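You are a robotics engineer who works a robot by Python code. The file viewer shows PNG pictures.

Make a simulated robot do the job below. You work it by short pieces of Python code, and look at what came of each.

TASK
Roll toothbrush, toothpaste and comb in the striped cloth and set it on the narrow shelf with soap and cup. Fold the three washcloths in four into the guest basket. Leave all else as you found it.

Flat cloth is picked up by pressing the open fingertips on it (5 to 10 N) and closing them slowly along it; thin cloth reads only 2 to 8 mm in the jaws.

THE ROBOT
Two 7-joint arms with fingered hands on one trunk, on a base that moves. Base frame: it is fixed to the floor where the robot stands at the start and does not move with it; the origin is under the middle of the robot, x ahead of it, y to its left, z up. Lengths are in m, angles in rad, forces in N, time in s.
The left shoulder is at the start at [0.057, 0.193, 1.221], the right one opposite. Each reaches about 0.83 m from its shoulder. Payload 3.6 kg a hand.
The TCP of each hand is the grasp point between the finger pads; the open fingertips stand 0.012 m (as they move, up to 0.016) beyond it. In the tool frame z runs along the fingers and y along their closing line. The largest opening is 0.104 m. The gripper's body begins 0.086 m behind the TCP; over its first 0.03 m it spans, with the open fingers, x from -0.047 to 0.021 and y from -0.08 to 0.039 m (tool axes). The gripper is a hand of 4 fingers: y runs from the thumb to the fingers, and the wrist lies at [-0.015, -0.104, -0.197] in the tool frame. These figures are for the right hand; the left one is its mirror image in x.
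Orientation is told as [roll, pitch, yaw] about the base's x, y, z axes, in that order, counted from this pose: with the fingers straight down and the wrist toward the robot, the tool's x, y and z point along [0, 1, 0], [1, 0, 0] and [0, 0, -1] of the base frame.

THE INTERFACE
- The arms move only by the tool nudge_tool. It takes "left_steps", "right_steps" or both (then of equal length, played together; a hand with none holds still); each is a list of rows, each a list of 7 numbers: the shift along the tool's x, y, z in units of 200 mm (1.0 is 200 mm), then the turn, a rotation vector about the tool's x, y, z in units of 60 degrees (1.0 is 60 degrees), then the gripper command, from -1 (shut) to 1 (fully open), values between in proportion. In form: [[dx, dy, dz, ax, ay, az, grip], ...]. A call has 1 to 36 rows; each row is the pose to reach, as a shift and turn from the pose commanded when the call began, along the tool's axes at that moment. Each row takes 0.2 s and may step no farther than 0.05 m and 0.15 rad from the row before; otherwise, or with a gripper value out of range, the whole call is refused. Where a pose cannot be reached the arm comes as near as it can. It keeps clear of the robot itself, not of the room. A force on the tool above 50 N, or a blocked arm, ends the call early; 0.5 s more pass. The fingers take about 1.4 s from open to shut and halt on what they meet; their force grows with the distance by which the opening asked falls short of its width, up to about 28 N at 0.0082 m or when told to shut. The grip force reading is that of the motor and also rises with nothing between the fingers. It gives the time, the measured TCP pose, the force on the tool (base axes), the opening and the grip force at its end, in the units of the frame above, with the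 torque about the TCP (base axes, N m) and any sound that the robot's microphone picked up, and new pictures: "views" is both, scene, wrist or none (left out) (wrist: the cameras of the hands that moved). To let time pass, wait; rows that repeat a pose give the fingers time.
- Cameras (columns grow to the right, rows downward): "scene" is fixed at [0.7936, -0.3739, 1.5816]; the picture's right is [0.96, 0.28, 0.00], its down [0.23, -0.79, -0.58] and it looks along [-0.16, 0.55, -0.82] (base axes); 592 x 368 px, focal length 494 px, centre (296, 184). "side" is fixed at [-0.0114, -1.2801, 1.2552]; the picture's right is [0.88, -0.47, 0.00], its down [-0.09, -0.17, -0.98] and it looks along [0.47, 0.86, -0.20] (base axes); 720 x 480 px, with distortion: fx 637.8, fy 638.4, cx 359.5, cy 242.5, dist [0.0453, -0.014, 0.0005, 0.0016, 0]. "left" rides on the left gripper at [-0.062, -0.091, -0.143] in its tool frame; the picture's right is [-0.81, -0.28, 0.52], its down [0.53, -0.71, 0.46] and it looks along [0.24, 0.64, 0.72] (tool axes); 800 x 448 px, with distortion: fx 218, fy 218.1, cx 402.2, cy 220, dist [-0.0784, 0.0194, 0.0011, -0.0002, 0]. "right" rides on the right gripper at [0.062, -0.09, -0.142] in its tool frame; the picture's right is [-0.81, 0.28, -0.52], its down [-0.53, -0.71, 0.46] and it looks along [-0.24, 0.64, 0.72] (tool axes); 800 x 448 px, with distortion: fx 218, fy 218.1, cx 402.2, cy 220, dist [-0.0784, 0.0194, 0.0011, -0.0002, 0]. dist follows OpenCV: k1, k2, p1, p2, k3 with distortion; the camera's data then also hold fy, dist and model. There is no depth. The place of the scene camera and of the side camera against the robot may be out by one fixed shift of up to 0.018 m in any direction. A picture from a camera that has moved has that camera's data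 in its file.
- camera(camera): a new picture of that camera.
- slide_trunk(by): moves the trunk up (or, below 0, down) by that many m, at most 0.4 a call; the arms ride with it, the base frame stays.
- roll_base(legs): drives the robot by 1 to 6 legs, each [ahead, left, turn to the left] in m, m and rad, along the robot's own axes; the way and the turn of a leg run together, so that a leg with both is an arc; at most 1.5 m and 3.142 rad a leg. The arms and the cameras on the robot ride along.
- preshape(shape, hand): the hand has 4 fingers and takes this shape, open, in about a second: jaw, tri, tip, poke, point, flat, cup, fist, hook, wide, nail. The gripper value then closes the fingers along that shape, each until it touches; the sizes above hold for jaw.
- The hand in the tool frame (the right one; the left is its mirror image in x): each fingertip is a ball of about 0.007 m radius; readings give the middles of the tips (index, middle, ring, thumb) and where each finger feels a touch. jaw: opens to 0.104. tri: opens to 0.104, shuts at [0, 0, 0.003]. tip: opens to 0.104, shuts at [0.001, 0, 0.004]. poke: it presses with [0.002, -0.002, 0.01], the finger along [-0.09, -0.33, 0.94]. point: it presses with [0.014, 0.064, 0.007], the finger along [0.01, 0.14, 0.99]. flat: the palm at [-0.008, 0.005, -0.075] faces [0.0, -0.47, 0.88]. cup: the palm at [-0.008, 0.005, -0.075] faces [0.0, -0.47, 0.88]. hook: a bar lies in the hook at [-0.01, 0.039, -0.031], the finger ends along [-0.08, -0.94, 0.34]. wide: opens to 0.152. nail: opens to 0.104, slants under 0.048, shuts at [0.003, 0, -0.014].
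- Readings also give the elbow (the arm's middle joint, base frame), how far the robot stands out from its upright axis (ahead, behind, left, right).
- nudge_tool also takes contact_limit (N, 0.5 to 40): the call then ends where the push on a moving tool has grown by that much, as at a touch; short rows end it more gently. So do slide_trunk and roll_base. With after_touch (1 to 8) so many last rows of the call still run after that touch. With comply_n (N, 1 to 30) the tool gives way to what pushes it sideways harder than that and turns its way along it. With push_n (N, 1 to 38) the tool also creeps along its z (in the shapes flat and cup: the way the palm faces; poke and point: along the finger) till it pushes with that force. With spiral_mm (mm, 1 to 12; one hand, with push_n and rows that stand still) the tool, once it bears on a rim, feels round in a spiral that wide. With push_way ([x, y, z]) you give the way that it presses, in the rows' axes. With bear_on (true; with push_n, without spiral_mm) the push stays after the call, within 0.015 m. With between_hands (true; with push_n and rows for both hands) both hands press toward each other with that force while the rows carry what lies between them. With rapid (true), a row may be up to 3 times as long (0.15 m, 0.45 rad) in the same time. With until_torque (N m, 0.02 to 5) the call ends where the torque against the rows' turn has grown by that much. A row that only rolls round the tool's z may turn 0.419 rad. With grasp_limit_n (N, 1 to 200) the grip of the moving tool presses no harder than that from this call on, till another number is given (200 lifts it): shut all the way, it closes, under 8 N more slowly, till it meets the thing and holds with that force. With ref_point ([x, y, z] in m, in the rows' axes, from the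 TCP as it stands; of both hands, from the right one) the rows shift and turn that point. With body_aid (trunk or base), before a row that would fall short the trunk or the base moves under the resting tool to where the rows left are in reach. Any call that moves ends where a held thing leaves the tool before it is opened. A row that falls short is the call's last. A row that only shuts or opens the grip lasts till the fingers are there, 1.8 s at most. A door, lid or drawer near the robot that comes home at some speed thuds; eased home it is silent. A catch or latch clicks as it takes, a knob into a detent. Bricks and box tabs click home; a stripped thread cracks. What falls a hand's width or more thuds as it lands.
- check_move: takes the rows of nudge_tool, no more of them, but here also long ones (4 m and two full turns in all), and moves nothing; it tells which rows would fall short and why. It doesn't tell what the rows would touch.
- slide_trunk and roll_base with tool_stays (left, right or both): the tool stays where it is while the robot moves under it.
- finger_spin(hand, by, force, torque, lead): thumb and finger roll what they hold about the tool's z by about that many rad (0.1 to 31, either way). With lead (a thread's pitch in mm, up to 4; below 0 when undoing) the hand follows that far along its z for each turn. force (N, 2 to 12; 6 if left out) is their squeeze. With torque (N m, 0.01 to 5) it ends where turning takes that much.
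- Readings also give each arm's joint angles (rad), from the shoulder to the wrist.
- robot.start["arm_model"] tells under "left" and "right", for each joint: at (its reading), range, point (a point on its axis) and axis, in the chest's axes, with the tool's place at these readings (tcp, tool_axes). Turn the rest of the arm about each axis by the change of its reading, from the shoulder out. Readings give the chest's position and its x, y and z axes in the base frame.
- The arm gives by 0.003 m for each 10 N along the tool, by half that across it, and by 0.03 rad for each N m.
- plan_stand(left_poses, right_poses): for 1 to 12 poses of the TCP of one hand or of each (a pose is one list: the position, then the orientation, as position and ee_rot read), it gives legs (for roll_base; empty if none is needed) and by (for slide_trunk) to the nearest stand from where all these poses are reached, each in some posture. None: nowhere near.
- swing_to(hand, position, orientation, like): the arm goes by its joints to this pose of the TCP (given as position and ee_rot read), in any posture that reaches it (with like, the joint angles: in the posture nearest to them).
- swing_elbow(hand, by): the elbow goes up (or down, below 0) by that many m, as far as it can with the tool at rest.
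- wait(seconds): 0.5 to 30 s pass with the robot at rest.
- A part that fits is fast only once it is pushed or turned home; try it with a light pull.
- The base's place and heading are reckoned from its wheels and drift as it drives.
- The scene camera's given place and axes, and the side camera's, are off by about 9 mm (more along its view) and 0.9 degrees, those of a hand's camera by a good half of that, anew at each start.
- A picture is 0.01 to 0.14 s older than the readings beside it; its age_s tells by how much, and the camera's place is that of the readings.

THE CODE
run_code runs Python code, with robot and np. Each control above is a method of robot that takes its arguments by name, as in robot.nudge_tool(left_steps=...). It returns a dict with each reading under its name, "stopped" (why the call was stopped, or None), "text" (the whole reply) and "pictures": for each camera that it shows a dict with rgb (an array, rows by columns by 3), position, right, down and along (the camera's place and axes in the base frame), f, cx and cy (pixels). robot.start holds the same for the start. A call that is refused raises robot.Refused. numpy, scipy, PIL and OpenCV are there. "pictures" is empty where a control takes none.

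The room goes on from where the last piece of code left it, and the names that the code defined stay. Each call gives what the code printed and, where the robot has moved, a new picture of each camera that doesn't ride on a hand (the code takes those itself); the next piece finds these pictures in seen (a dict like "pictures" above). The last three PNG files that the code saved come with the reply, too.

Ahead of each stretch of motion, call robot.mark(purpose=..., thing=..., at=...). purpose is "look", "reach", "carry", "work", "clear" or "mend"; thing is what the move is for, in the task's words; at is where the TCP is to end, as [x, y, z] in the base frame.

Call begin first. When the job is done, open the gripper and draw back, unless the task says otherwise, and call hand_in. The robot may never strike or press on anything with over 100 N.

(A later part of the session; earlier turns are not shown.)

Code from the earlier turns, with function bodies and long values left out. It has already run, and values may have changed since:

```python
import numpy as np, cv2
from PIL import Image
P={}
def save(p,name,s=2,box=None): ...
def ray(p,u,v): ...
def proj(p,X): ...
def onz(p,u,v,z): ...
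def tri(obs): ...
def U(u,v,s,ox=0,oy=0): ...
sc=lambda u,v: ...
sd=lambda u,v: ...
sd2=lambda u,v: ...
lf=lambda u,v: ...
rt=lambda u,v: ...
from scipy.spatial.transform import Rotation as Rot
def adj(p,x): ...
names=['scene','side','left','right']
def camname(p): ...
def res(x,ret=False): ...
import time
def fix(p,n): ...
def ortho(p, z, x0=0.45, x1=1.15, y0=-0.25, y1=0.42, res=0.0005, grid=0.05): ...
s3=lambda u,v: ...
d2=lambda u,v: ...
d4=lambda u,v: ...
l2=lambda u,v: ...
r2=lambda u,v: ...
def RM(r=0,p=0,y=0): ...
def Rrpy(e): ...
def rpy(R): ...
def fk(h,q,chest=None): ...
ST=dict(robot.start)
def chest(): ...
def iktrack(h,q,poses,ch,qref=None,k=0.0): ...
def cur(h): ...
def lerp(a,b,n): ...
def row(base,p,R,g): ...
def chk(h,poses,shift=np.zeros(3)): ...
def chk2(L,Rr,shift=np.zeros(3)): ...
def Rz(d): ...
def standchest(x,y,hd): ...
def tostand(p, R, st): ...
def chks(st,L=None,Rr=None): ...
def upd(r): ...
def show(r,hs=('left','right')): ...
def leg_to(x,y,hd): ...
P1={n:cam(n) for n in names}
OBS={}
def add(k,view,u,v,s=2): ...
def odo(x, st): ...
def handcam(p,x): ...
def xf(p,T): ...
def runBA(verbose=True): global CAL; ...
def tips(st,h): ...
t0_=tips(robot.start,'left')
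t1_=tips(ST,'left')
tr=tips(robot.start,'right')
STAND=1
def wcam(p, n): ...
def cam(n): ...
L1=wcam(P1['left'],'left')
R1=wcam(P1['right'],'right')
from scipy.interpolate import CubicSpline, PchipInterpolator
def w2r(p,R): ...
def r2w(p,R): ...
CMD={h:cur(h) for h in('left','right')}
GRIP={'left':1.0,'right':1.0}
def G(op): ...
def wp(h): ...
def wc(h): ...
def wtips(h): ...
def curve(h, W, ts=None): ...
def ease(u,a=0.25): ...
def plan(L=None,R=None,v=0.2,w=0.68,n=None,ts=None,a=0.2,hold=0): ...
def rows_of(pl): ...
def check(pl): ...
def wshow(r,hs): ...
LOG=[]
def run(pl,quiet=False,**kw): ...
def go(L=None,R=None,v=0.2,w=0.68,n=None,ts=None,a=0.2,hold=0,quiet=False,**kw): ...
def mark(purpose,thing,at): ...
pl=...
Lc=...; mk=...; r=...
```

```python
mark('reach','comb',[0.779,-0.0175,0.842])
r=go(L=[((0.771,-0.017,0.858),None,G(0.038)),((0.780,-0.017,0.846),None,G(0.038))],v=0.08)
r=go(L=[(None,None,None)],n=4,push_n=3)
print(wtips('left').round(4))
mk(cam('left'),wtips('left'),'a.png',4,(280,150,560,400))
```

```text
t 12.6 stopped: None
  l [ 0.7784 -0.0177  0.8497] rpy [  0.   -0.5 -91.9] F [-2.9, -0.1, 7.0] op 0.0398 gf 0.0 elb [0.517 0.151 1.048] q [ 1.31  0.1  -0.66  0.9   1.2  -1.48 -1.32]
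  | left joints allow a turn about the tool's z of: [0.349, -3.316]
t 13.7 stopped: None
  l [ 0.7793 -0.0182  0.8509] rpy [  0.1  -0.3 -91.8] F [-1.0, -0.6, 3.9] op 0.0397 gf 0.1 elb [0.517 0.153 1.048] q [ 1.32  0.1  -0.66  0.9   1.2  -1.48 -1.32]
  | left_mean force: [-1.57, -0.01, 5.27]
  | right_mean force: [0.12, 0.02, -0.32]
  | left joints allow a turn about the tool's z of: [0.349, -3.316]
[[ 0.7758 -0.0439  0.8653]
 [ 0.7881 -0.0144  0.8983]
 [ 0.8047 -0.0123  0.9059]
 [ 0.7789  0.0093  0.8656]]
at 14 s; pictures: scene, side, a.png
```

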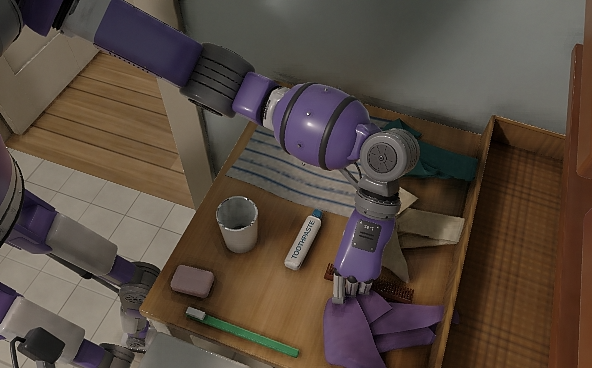

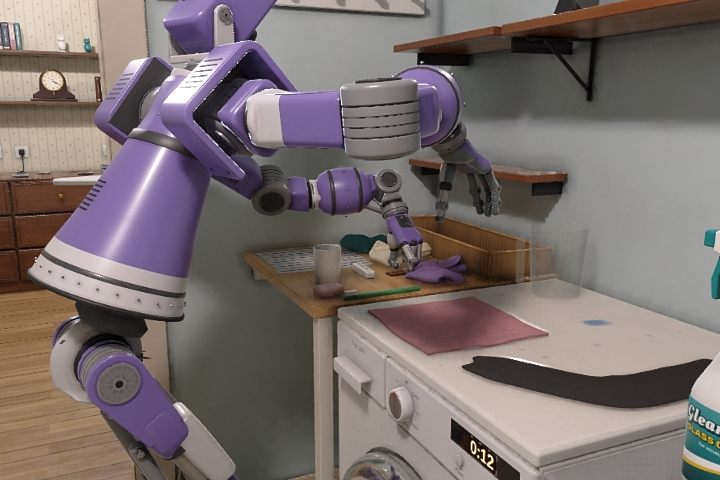

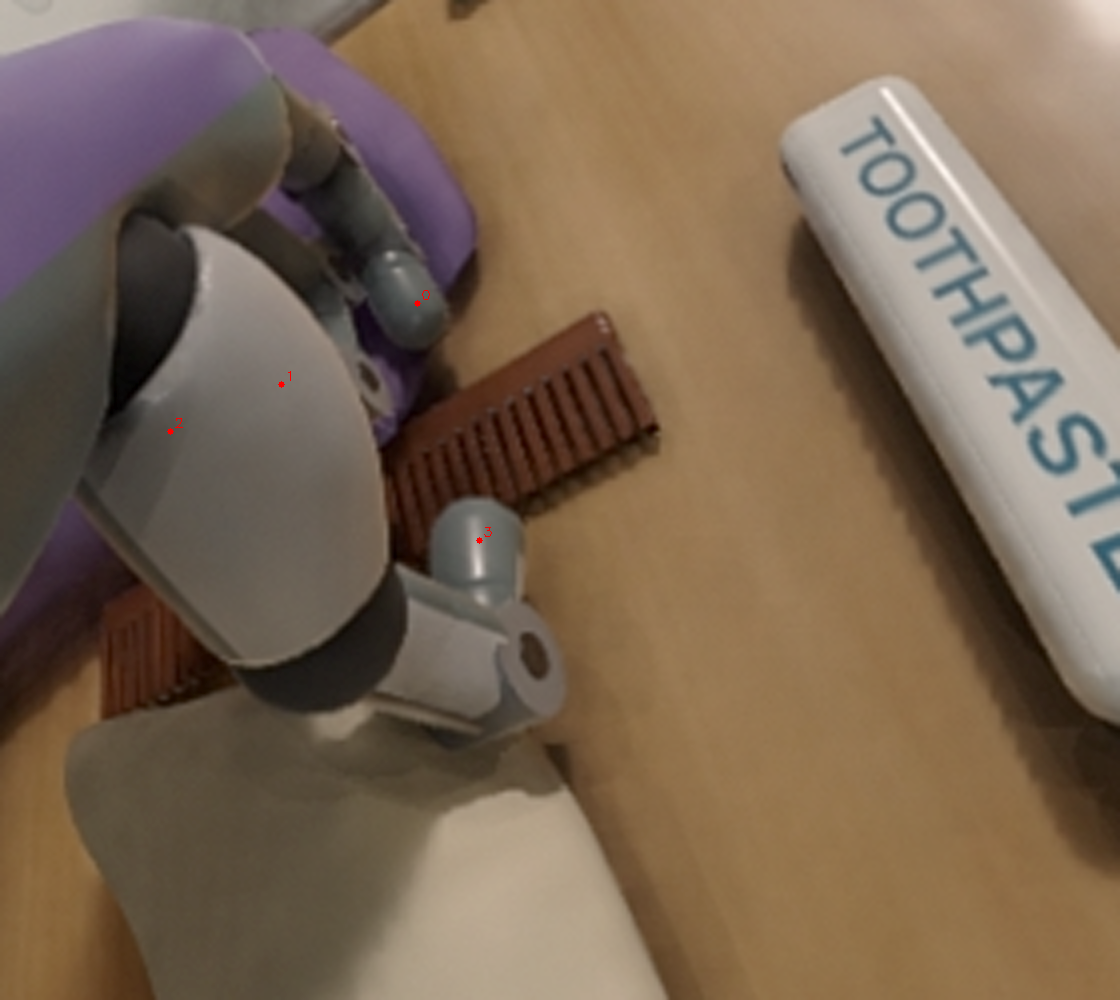

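```python
print(r['text'])
Lc2=cam('left')
for k,(u,v) in {'FR':(603,312),'FL':(660,430),'BR':(103,605)}.items():
    print(k,[onz(Lc2,*U(u,v,4,280,150),z).round(4) for z in(0.852,0.862)])
print(tri([(Lc2,)+U(603,312,4,280,150),(Lc,)+U(879,505,2),(L1,)+U(1211,485,2)]))
print(tri([(Lc2,)+U(660,430,4,280,150),(Lc,)+U(902,552,2),(L1,)+U(1168,499,2)]))
print(r['text'].count('touch'), robot.nudge_tool.__doc__)
mk(cam('side'),wtips('left'),'a.png',10,(350,220,480,300))
mk(cam('right'),wtips('left'),'b.png',2)
mk(cam('scene'),wtips('left'),'c.png',6,(290,200,460,368))
```

```text
clock: 13.7
left_position: [0.7777, -0.024, 0.8509]
left_ee_rot: [0.002, -0.006, -1.607]
left_ft_force: [-1.0, -0.6, 3.9]
left_mean force: [-1.57, -0.01, 5.27]
left_wrist_torque: [-0.16, -0.01, -0.07]
left_opening: 0.0397
left_grasp_force: 0.1
left_shape: nail
left_fingertips: [[-0.0027, 0.0259, -0.0143], [0.0088, -0.0037, -0.0474], [0.0253, -0.0063, -0.055], [-0.0012, -0.0273, -0.0149]]
left_joint angles: [1.316, 0.103, -0.66, 0.904, 1.196, -1.485, -1.319]
left_elbow: [0.5165, 0.1483, 1.0485]
right_position: [0.6946, -0.3561, 1.0497]
right_ee_rot: [-0.004, 0.002, 0.206]
right_ft_force: [0.3, 0.1, 0.4]
right_mean force: [0.12, 0.02, -0.32]
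right_wrist_torque: [0.02, -0.01, 0.0]
right_opening: 0.1035
right_grasp_force: 0.1
right_shape: jaw
right_fingertips: [[0.0061, 0.0578, 0.0029], [-0.0112, 0.0585, 0.0042], [-0.0282, 0.0592, -0.001], [0.0005, -0.0593, 0.0021]]
right_joint angles: [1.173, 1.571, -0.668, 2.285, -1.92, 1.143, -2.412]
right_elbow: [0.3855, -0.5871, 1.2245]
left joints allow a turn about the tool's z of: [0.349, -3.316]
trunk travel left (down, up): [-0.451, 0.086]
robot x, y, heading: [0.2271, -0.0992, 0.141]
stands out: [0.637, 0.26, 0.282, 0.57]
chest position: [0.2677, -0.0964, 1.2285]
chest axes: [[0.9099, 0.1308, -0.3936], [-0.1423, 0.9898, 0.0], [0.3896, 0.056, 0.9193]]
stops so far: 1
FR [array([ 0.7451, -0.0261,  0.852 ]), array([ 0.7434, -0.0187,  0.862 ])]
FL [array([0.746 , 0.0019, 0.852 ]), array([0.7443, 0.0072, 0.862 ])]
BR [array([ 0.8847, -0.0341,  0.852 ]), array([ 0.8727, -0.0261,  0.862 ])]
(array([ 0.74740655, -0.03499267,  0.83992227]), [0.4, 0.5, 0.1])
(array([ 0.74997948, -0.01000947,  0.83193744]), [1.1, 0.9, 0.9])
0 None
at 14 s; pictures: a.png, b.png, c.png
```

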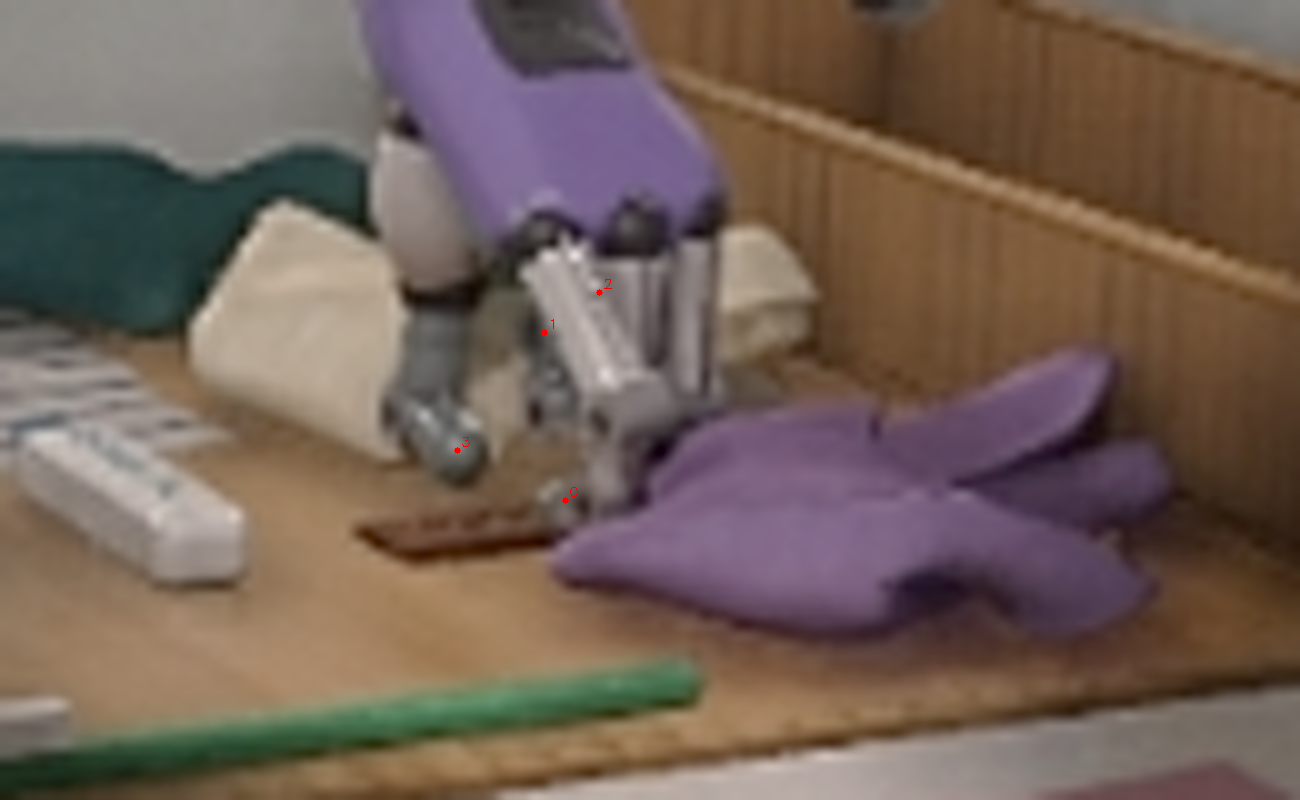

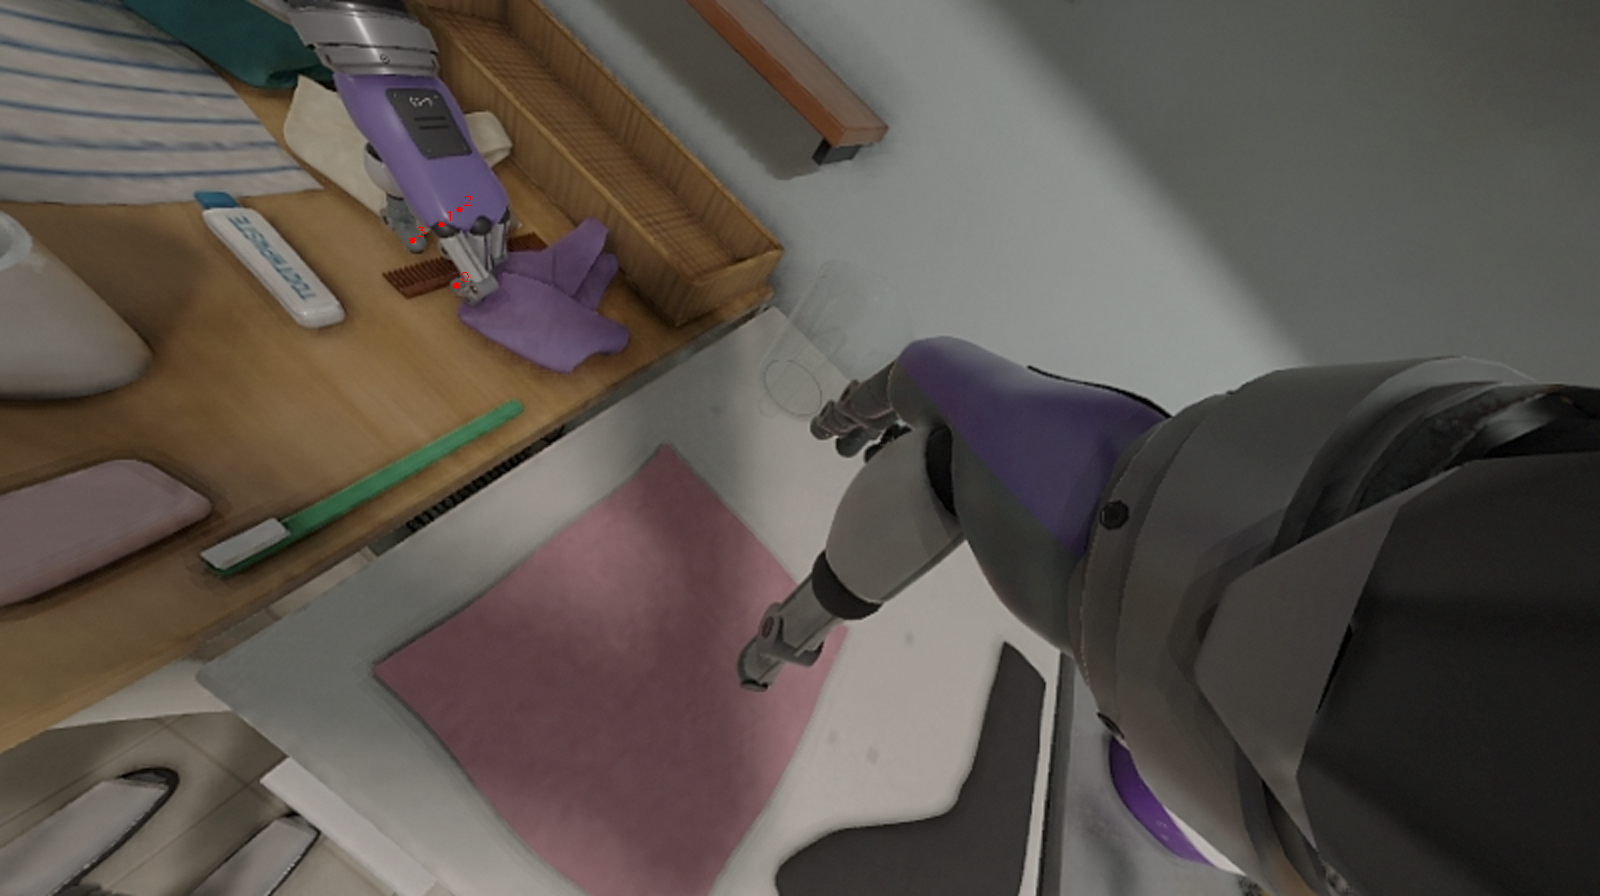

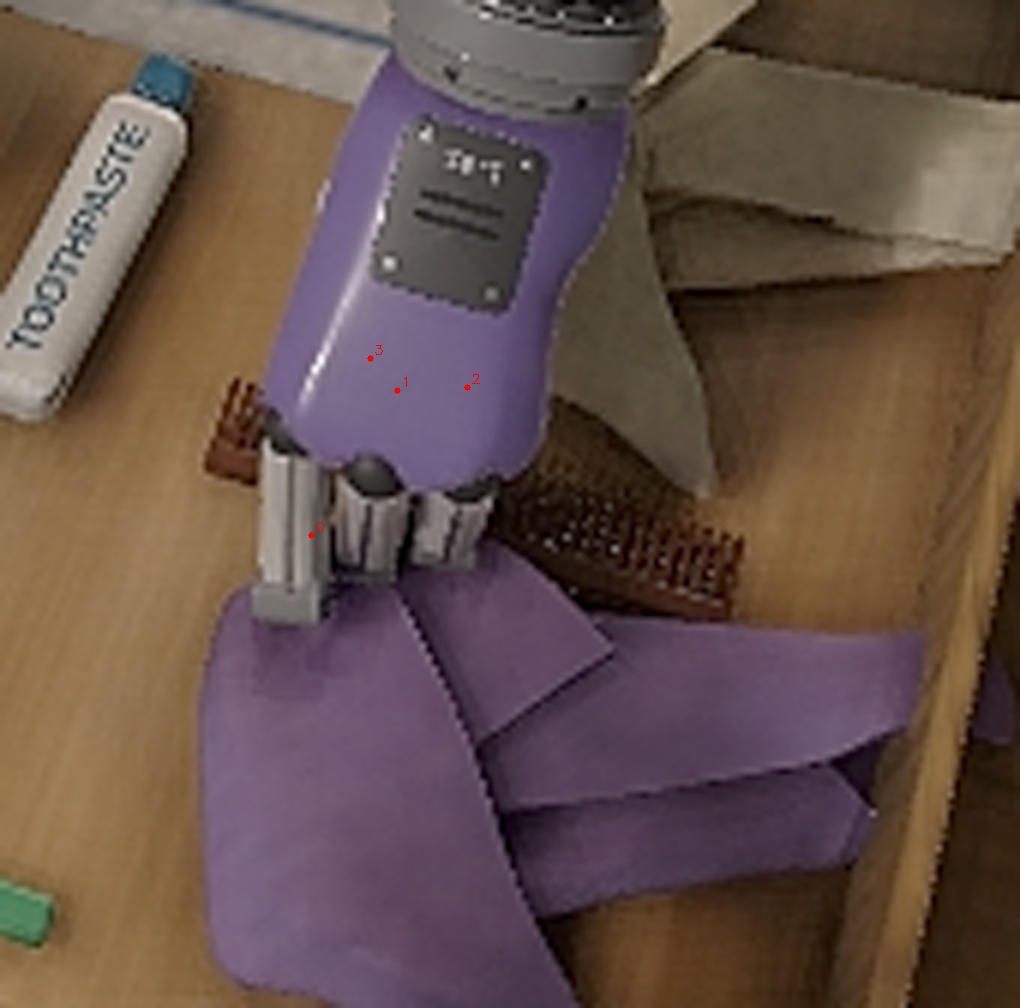

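```python
Rc=cam('right'); Sc=cam('scene')
a=ortho(Rc,0.853,0.68,0.92,-0.18,0.08,0.00033,0.02); b=ortho(Sc,0.853,0.68,0.92,-0.18,0.08,0.00033,0.02); c=ortho(Lc2,0.853,0.68,0.92,-0.18,0.08,0.00033,0.02)
Image.fromarray(np.hstack([a,b])).save('a.png');Image.fromarray(c).save('b.png')
print(tri([(Lc2,)+U(603,312,4,280,150),(Rc,)+U(406,298,2),(Sc,)+U(205,465,6,290,200)]))
print(tri([(Lc2,)+U(660,430,4,280,150),(Rc,)+U(384,272,2),(Sc,)+U(232,380,6,290,200)]))
```

```text
(array([ 0.74478101, -0.02710611,  0.85090385]), [0.5, 0.9, 1.2])
(array([7.46428948e-01, 2.02326370e-04, 8.51309402e-01]), [1.2, 2.5, 2.2])
at 14 s; pictures: a.png, b.png
```

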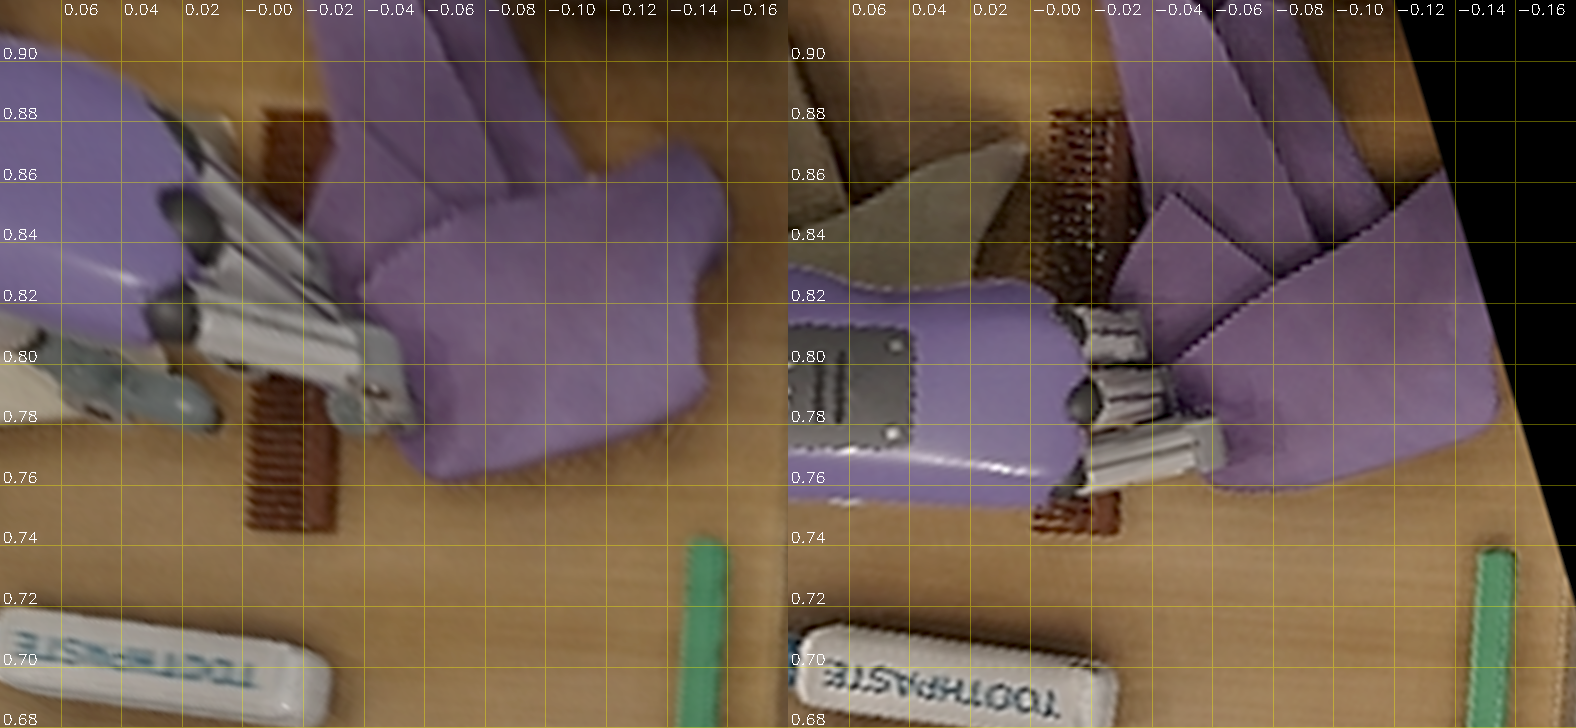

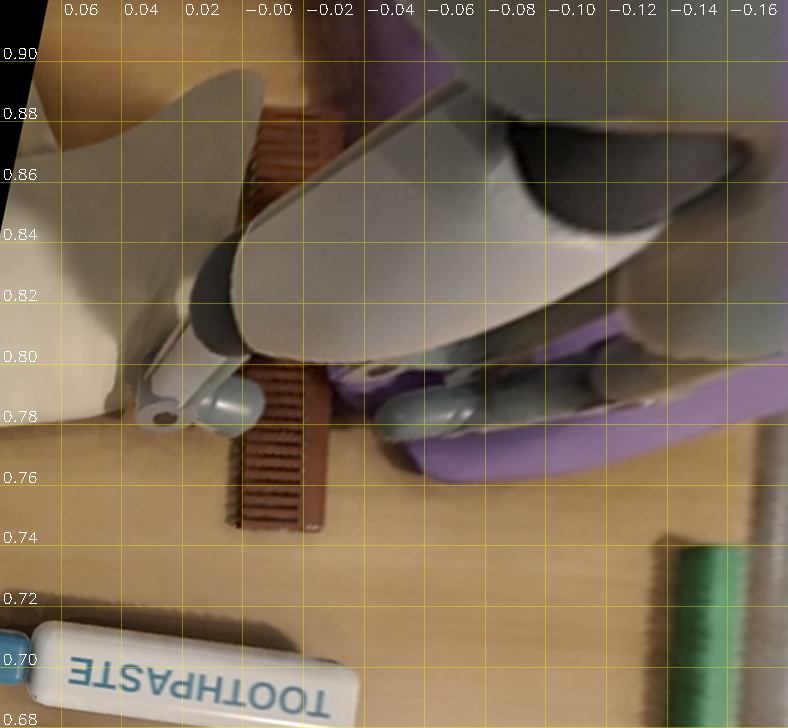

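```python
mark('reach','comb',[0.764,-0.013,0.841])
r=go(L=[((0.772,-0.015,0.853),None,G(0.036)),((0.765,-0.013,0.844),None,G(0.036))],v=0.05)
r=go(L=[(None,None,None)],n=4,push_n=3)
print(wtips('left').round(4),ST['left_wrist_torque'])
mk(cam('left'),wtips('left'),'a.png',4,(280,150,560,400))
```

```text
t 14.8 stopped: None
  l [ 0.7635 -0.0145  0.8449] rpy [  0.1  -0.1 -91.5] F [0.9, 1.3, 1.6] op 0.0367 gf 0.0 elb [0.501 0.165 1.03 ] q [ 1.25  0.15 -0.66  1.03  1.19 -1.49 -1.27]
  | left joints allow a turn about the tool's z of: [0.524, -3.491]
t 15.8 stopped: None
  l [ 0.7636 -0.0141  0.8432] rpy [  0.1  -0.1 -91.6] F [0.0, 0.0, 3.2] op 0.0368 gf 0.1 elb [0.501 0.165 1.03 ] q [ 1.25  0.15 -0.66  1.02  1.19 -1.49 -1.27]
  | left_mean force: [-0.23, 0.23, 2.42]
  | left_touch: [[-0.0051, 0.0219, -0.0063], -, -, -]
  | right_mean force: [0.12, -0.04, 0.18]
  | left joints allow a turn about the tool's z of: [0.524, -3.491]
[[ 0.762  -0.0399  0.8571]
 [ 0.7724 -0.0106  0.8906]
 [ 0.789  -0.0085  0.8982]
 [ 0.7637  0.0119  0.8577]] [-0.11, -0.04, 0.0]
at 16 s; pictures: scene, side, a.png
```

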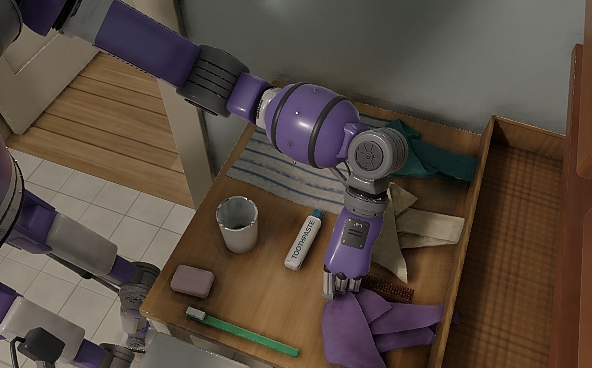

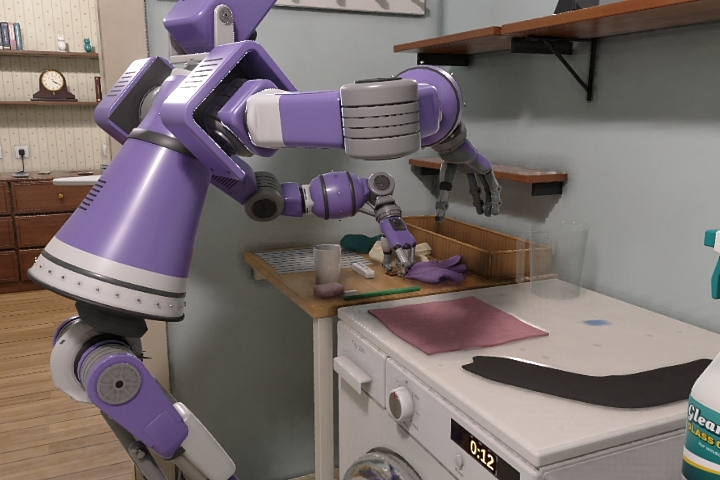

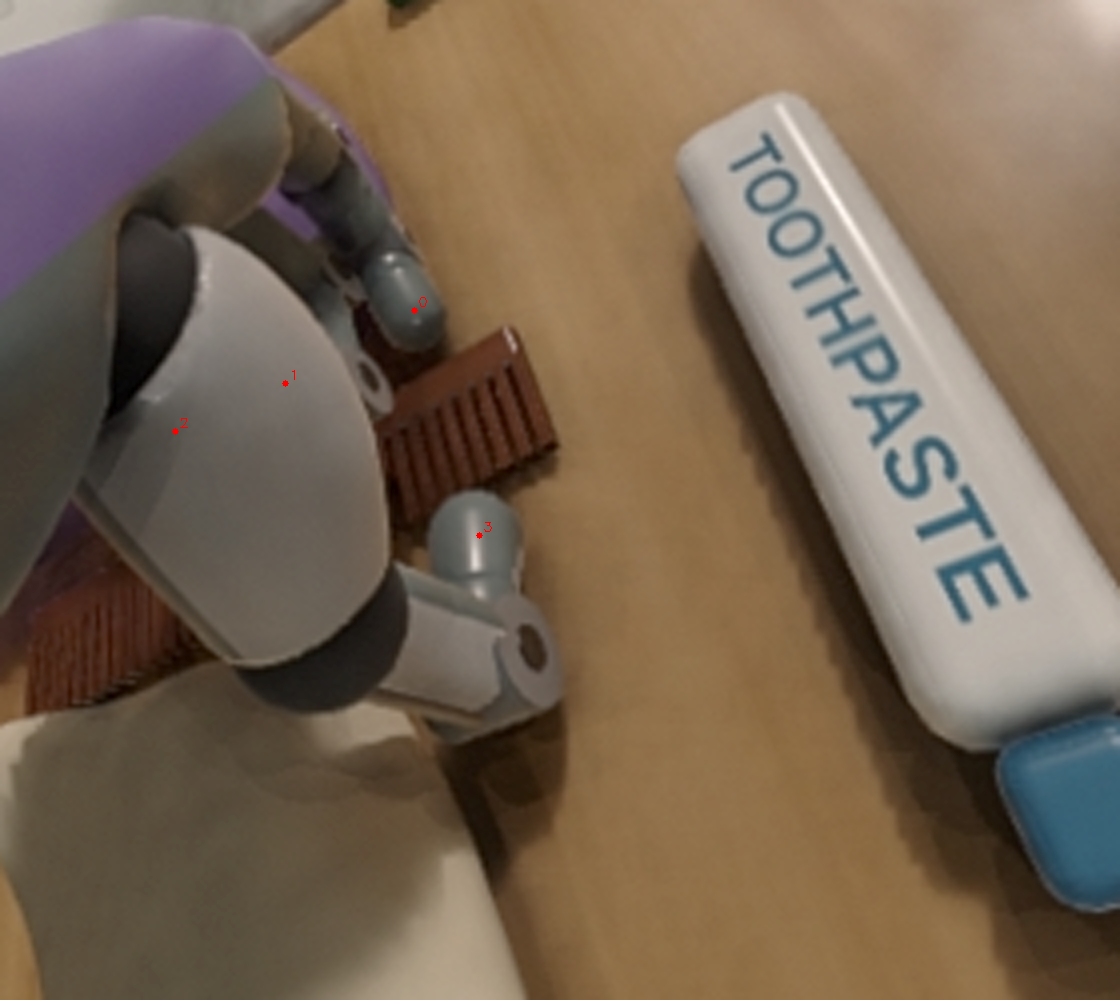

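```python
ZTAB=0.849
def grip(h,g,n=1,**kw):
    hs=[h] if isinstance(h,str) else h
    return run({k:[wc(k)+(g,)]*n for k in hs},**kw)
r=grip('left',-1,n=2,grasp_limit_n=6,push_n=3)
mark('carry','comb',[0.66,0.17,0.86])
p,R=wp('left')
r=go(L=[(p+[0,0,0.032],None,None)],n=4,a=0)
mk(cam('left'),wtips('left'),'a.png',4,(280,150,560,400))
mk(cam('right'),wtips('left'),'b.png',6,(150,70,330,200))
```

```text
t 17.3 stopped: None
  l [ 0.7636 -0.0139  0.8432] rpy [ -0.1   0.2 -91.7] F [-1.4, 0.4, 5.1] op 0.0225 gf 5.9 elb [0.501 0.165 1.03 ] q [ 1.25  0.15 -0.66  1.02  1.19 -1.49 -1.27]
  | left_mean force: [0.26, -0.02, 3.43]
  | left_touch: [[-0.0003, 0.0127, -0.0085], -, -, [-0.0016, -0.0153, -0.0107]]
  | right_mean force: [-0.1, -0.12, -0.02]
  | left joints allow a turn about the tool's z of: [0.524, -3.491]
t 18.6 stopped: None
  l [ 0.7601 -0.0141  0.8745] rpy [  0.1   0.1 -91.5] F [0.1, 0.2, 0.6] op 0.0215 gf 5.7 elb [0.504 0.171 1.037] q [ 1.27  0.17 -0.65  1.12  1.2  -1.55 -1.19]
  | left_touch: [[0.0005, 0.0121, -0.0083], -, -, [0.0004, -0.0152, -0.0083]]
  | left joints allow a turn about the tool's z of: [0.698, -3.142]
at 19 s; pictures: scene, side, a.png, b.png
```

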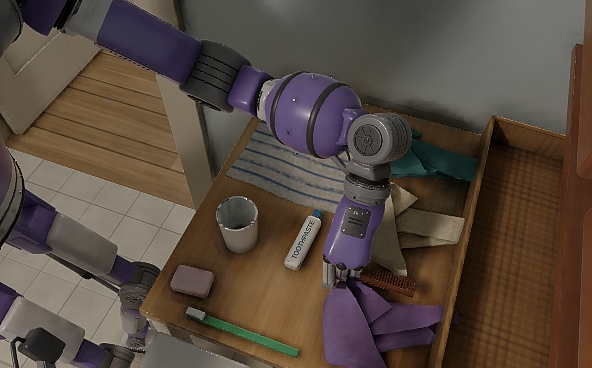

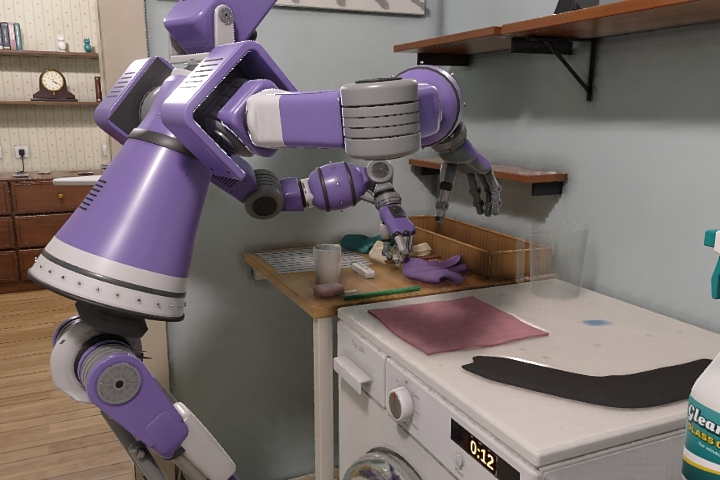

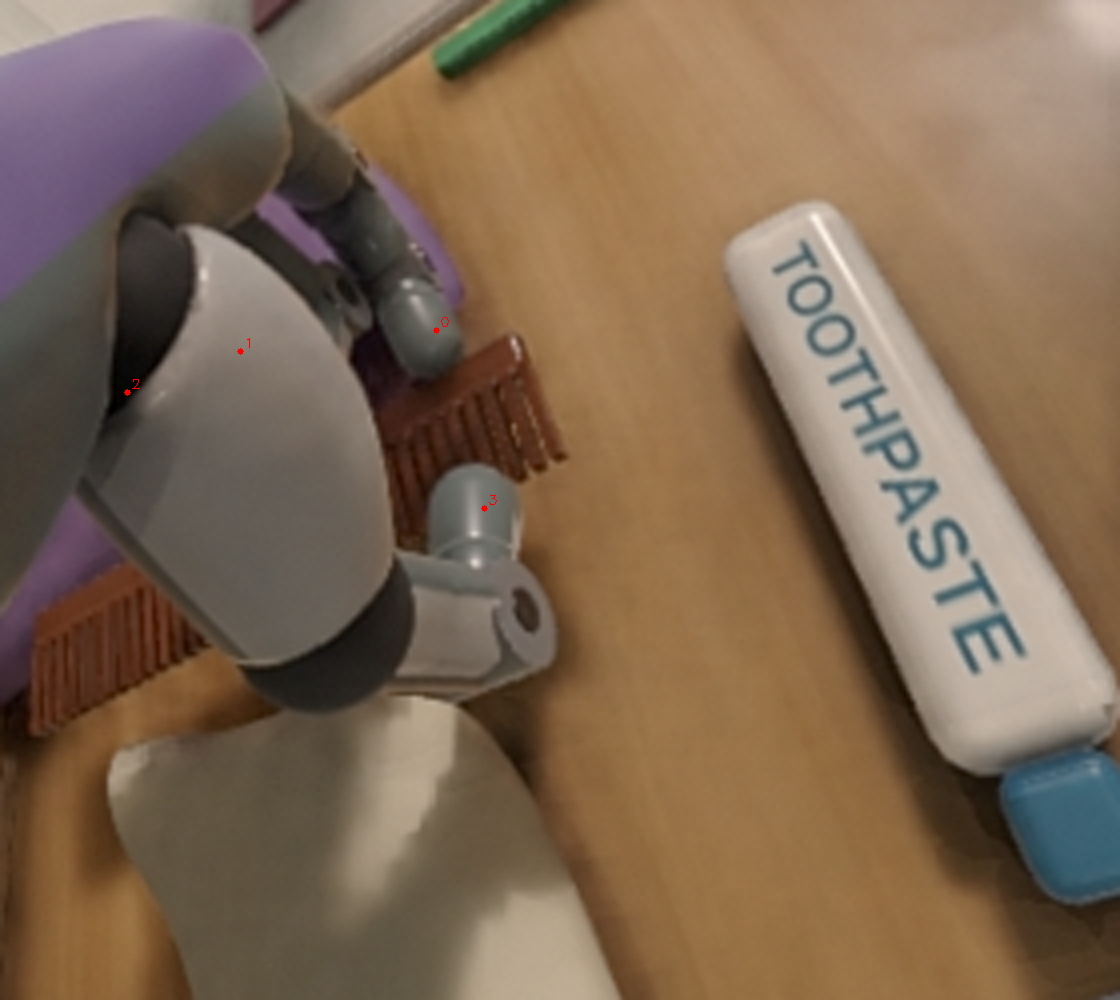

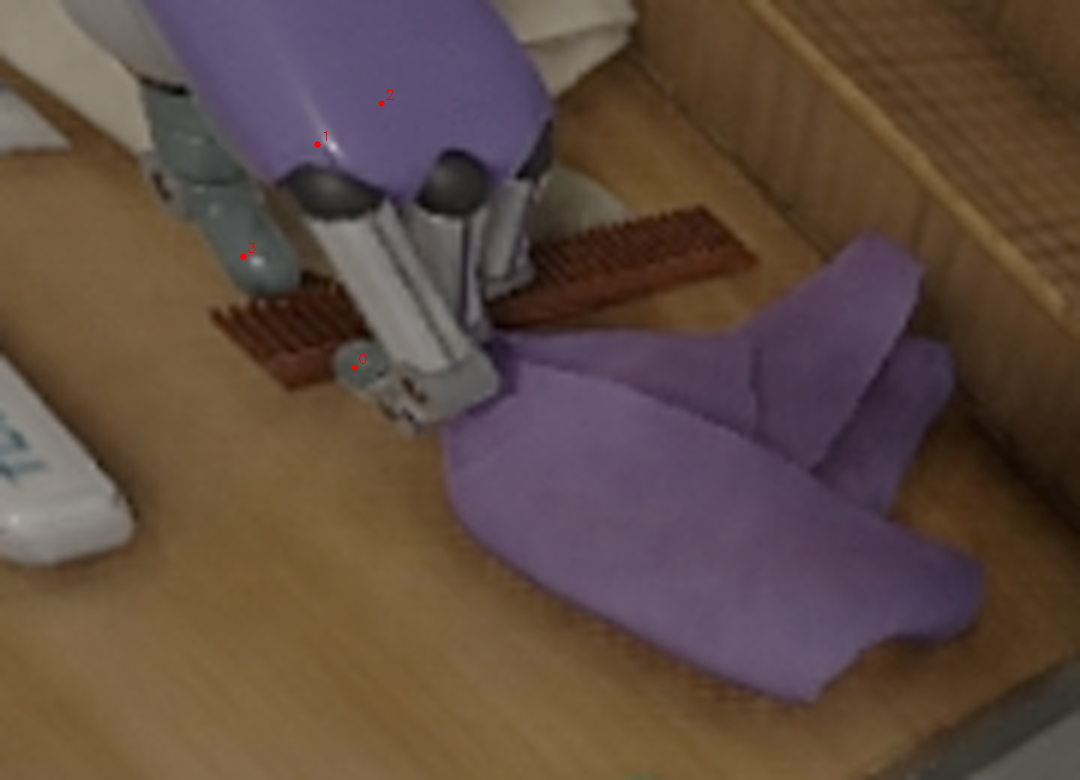

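```python
def wchest():
    cp,cR=chest(); return r2w(cp,cR)
def wall_y(x): return 0.386-0.068*(x-0.525)
def pred(pl,q=None,k=0.0,qref=None):
    res={}
    for h,o in pl.items():
        out=iktrack(h,ST[h+'_joint angles'] if q is None else q,[(p,R) for p,R,g in o],wchest(),qref,k)
        E=np.array([x[2][3] for x in out]); Wr=np.array([x[2][5] for x in out])
        print(h,'end q',out[-1][0].round(2),'err %.4f'%max(x[1] for x in out),'elbow end',E[-1].round(3),'min wall gap elbow %.3f wrist %.3f'%((wall_y(E[:,0])-E[:,1]).min()-0.07,(wall_y(Wr[:,0])-Wr[:,1]).min()-0.065),'min elbow z %.3f'%E[:,2].min())
        res[h]=out
    return res
# validate on the first approach
o=iktrack('left',[1.145,0.391,-0.236,2.04,0.445,-2.004,0.414],[(p,R) for p,R,g in pl['left']],wchest()); print('model',o[-1][0].round(2),'real [1.31 0.16 -0.65 1.11 1.21 -1.57 -1.17]')
o=iktrack('right',[1.431,0.895,-0.796,2.407,-2.215,1.833,-1.998],[(p,R) for p,R,g in pl['right']],wchest()); print('model',o[-1][0].round(2),'real [ 1.18 1.57 -0.67 2.28 -1.92 1.14 -2.41]')
pl=plan(L=[((0.745,0.0,0.915),RM(0,0,-85)),((0.68,0.13,0.92),RM(0,0,-30)),((0.652,0.176,0.868),RM(0,0,-4))],v=0.15,w=0.6)
pred(pl)
if check(pl):
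    run(pl)
    mk(cam('left'),wtips('left'),'a.png',2)
    Image.fromarray(ortho(cam('scene'),0.872,0.5,0.85,0.0,0.4,0.0004,0.05)).save('b.png')
```

```text
model [ 1.29  0.12 -0.57  1.1   1.14 -1.62 -1.19] real [1.31 0.16 -0.65 1.11 1.21 -1.57 -1.17]
model [ 1.13  1.57 -0.62  2.28 -1.92  1.14 -2.41] real [ 1.18 1.57 -0.67 2.28 -1.92 1.14 -2.41]
left end q [ 0.5   0.57 -0.19  2.13  0.49 -1.4   0.24] err 0.0001 elbow end [0.289 0.271 0.96 ] min wall gap elbow 0.046 wrist 0.119 min elbow z 0.960
check 22 rows: every row is in reach
t 23.4 stopped: None
  l [0.6515 0.1767 0.8683] rpy [-0.1  0.1 -4.3] F [-0.1, -0.5, 0.3] op 0.0215 gf 5.6 elb [0.287 0.269 0.96 ] q [ 0.5   0.58 -0.19  2.13  0.5  -1.4   0.24]
  | left_touch: [[0.0, 0.0127, -0.0082], -, -, [-0.0002, -0.0147, -0.0065]]
  | left joints allow a turn about the tool's z of: [3.665, -1.92]
at 23 s; pictures: scene, side, a.png, b.png
```

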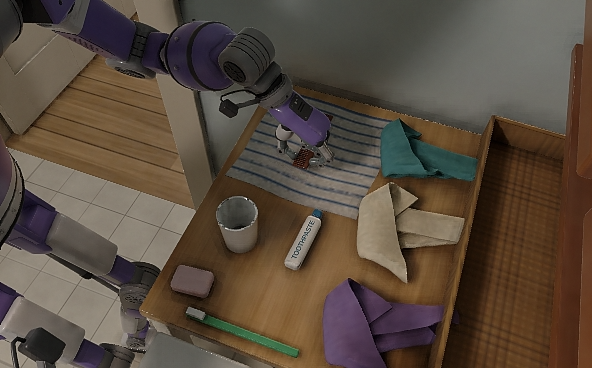

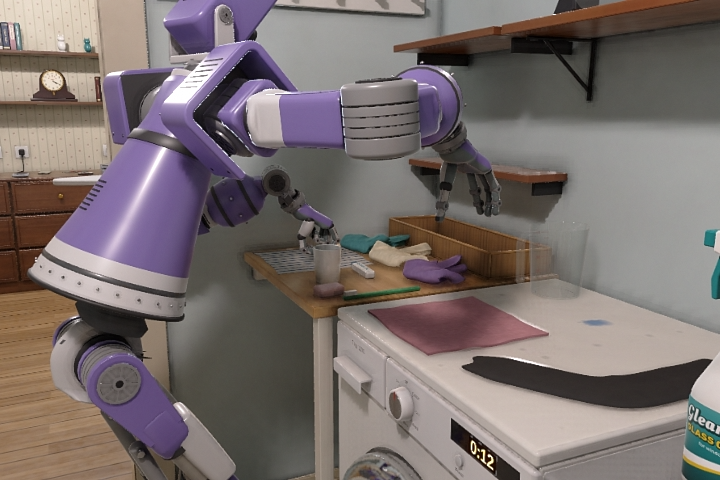

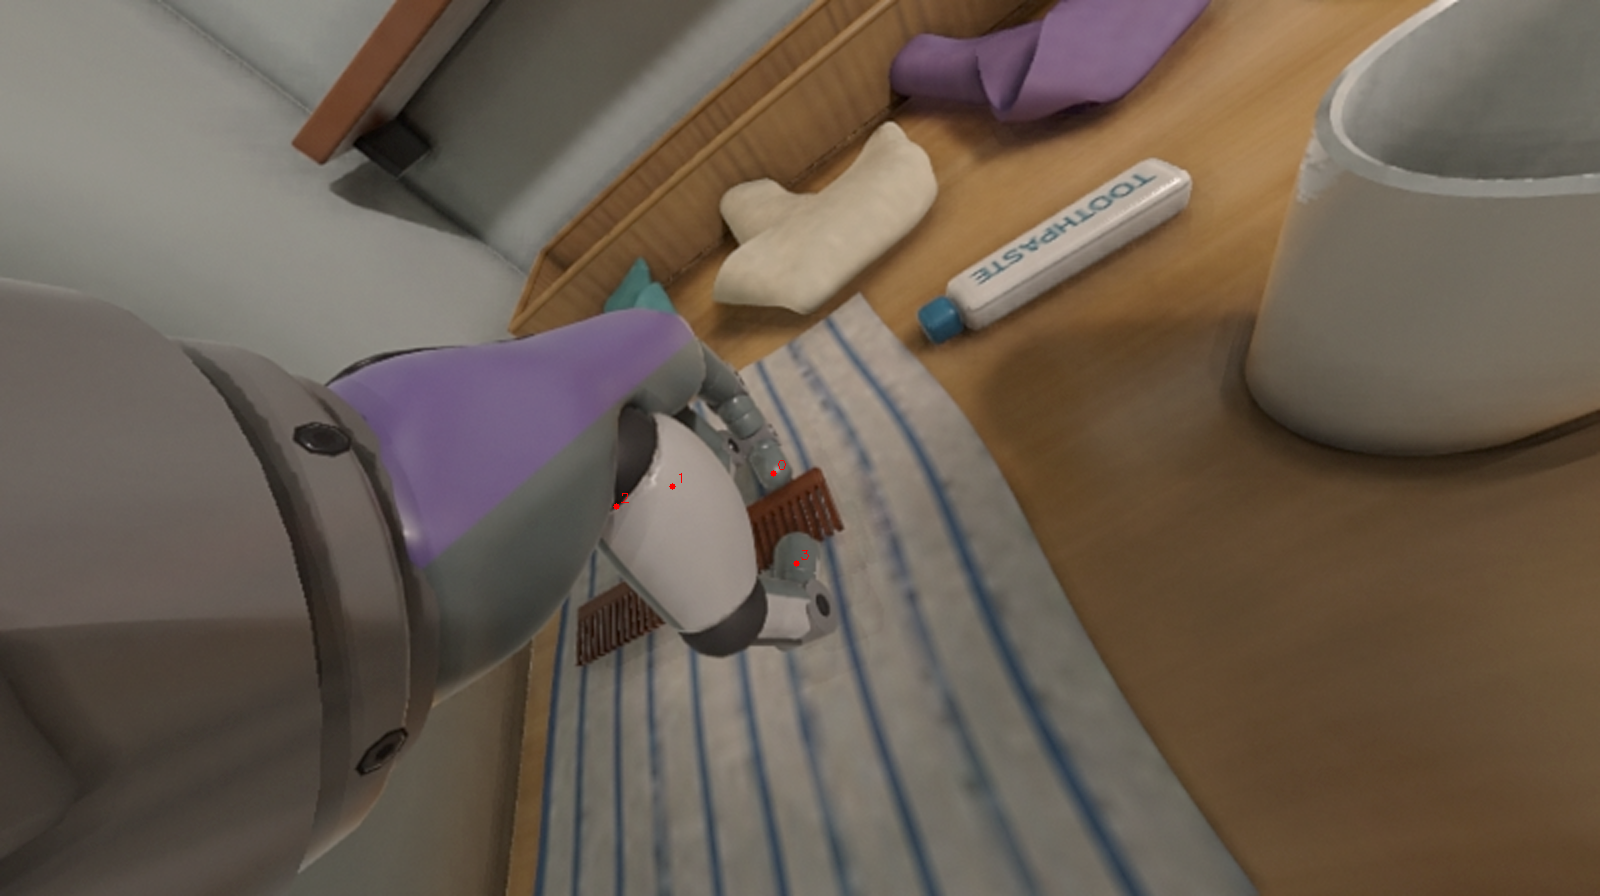

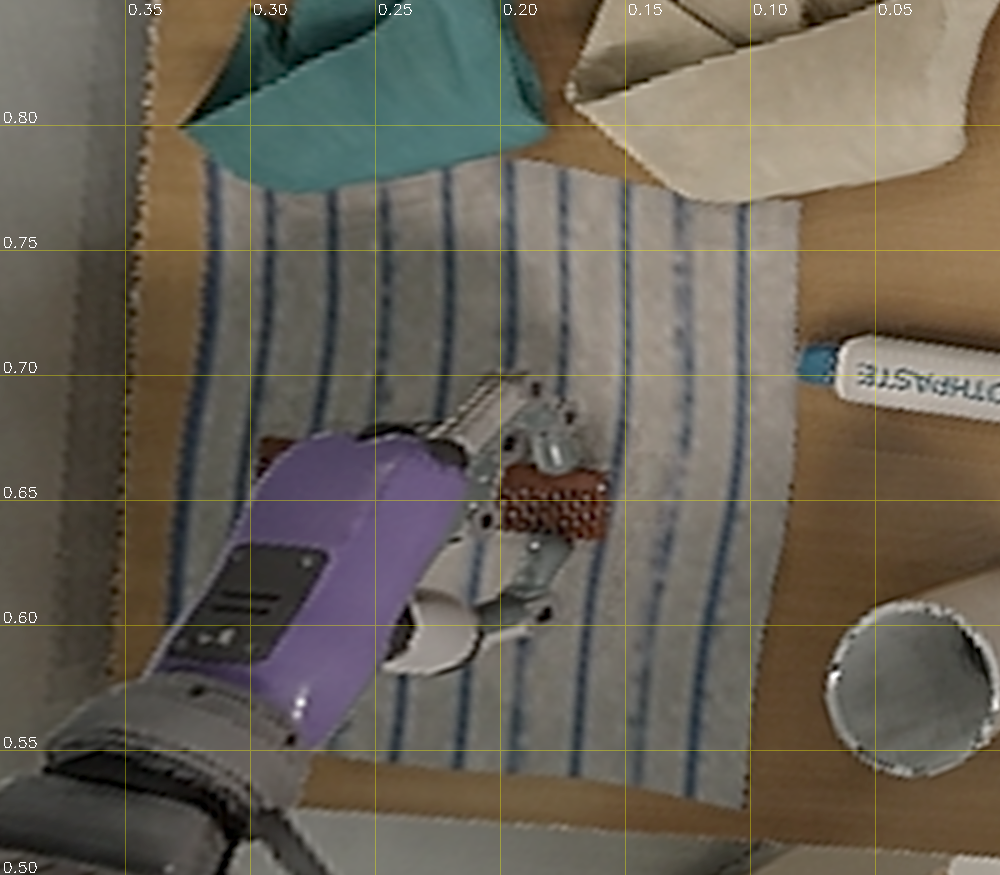

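```python
r=go(L=[((0.651,0.177,0.8485),None)],v=0.06)
mark('clear','comb',[0.651,0.177,0.849])
r=grip('left',G(0.04))
mark('reach','toothpaste',[0.70,0.027,0.846])
pl=plan(L=[((0.655,0.17,0.885),None,G(0.04)),((0.69,0.08,0.905),RM(0,5,-6),G(0.045)),((0.701,0.027,0.885),RM(0,8,-7),G(0.045))],v=0.17)
pred(pl); run(pl)
Lc=cam('left'); mk(Lc,wtips('left'),'a.png',2)
Image.fromarray(np.hstack([ortho(Lc,0.867,0.6,0.78,-0.06,0.14,0.00033,0.02),ortho(cam('right'),0.867,0.6,0.78,-0.06,0.14,0.00033,0.02)])).save('b.png')
```

```text
t 24.2 stopped: None
  l [0.651  0.1769 0.8483] rpy [-0.1  0.1 -4.3] F [0.0, 0.7, 0.5] op 0.0215 gf 6.4 elb [0.283 0.268 0.959] q [ 0.47  0.57 -0.2   2.09  0.48 -1.34  0.23]
  | left_touch: [[-0.0005, 0.0133, -0.0081], -, -, [0.0001, -0.015, -0.0068]]
  | left joints allow a turn about the tool's z of: [3.665, -2.094]
t 25.6 stopped: None
  l [0.6511 0.1769 0.8487] rpy [-0.1  0.1 -4.3] F [0.3, 0.3, -0.5] op 0.0412 gf 0.0 elb [0.283 0.268 0.959] q [ 0.47  0.57 -0.2   2.1   0.48 -1.34  0.23]
  | left_mean force: [-0.02, 0.26, 0.31]
  | right_mean force: [0.08, -0.2, 0.03]
  | left joints allow a turn about the tool's z of: [3.665, -2.094]
left end q [ 0.87  0.24 -0.56  1.92  0.3  -1.69  0.4 ] err 0.0001 elbow end [0.409 0.183 0.958] min wall gap elbow 0.061 wrist 0.120 min elbow z 0.958
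t 28.1 stopped: None
  l [0.7001 0.026  0.8839] rpy [-0.1  8.  -7. ] F [0.2, 0.5, -0.1] op 0.0447 gf 0.0 elb [0.407 0.182 0.957] q [ 0.86  0.24 -0.56  1.93  0.3  -1.69  0.4 ]
  | left joints allow a turn about the tool's z of: [3.316, -1.222]
at 28 s; pictures: scene, side, a.png, b.png
```

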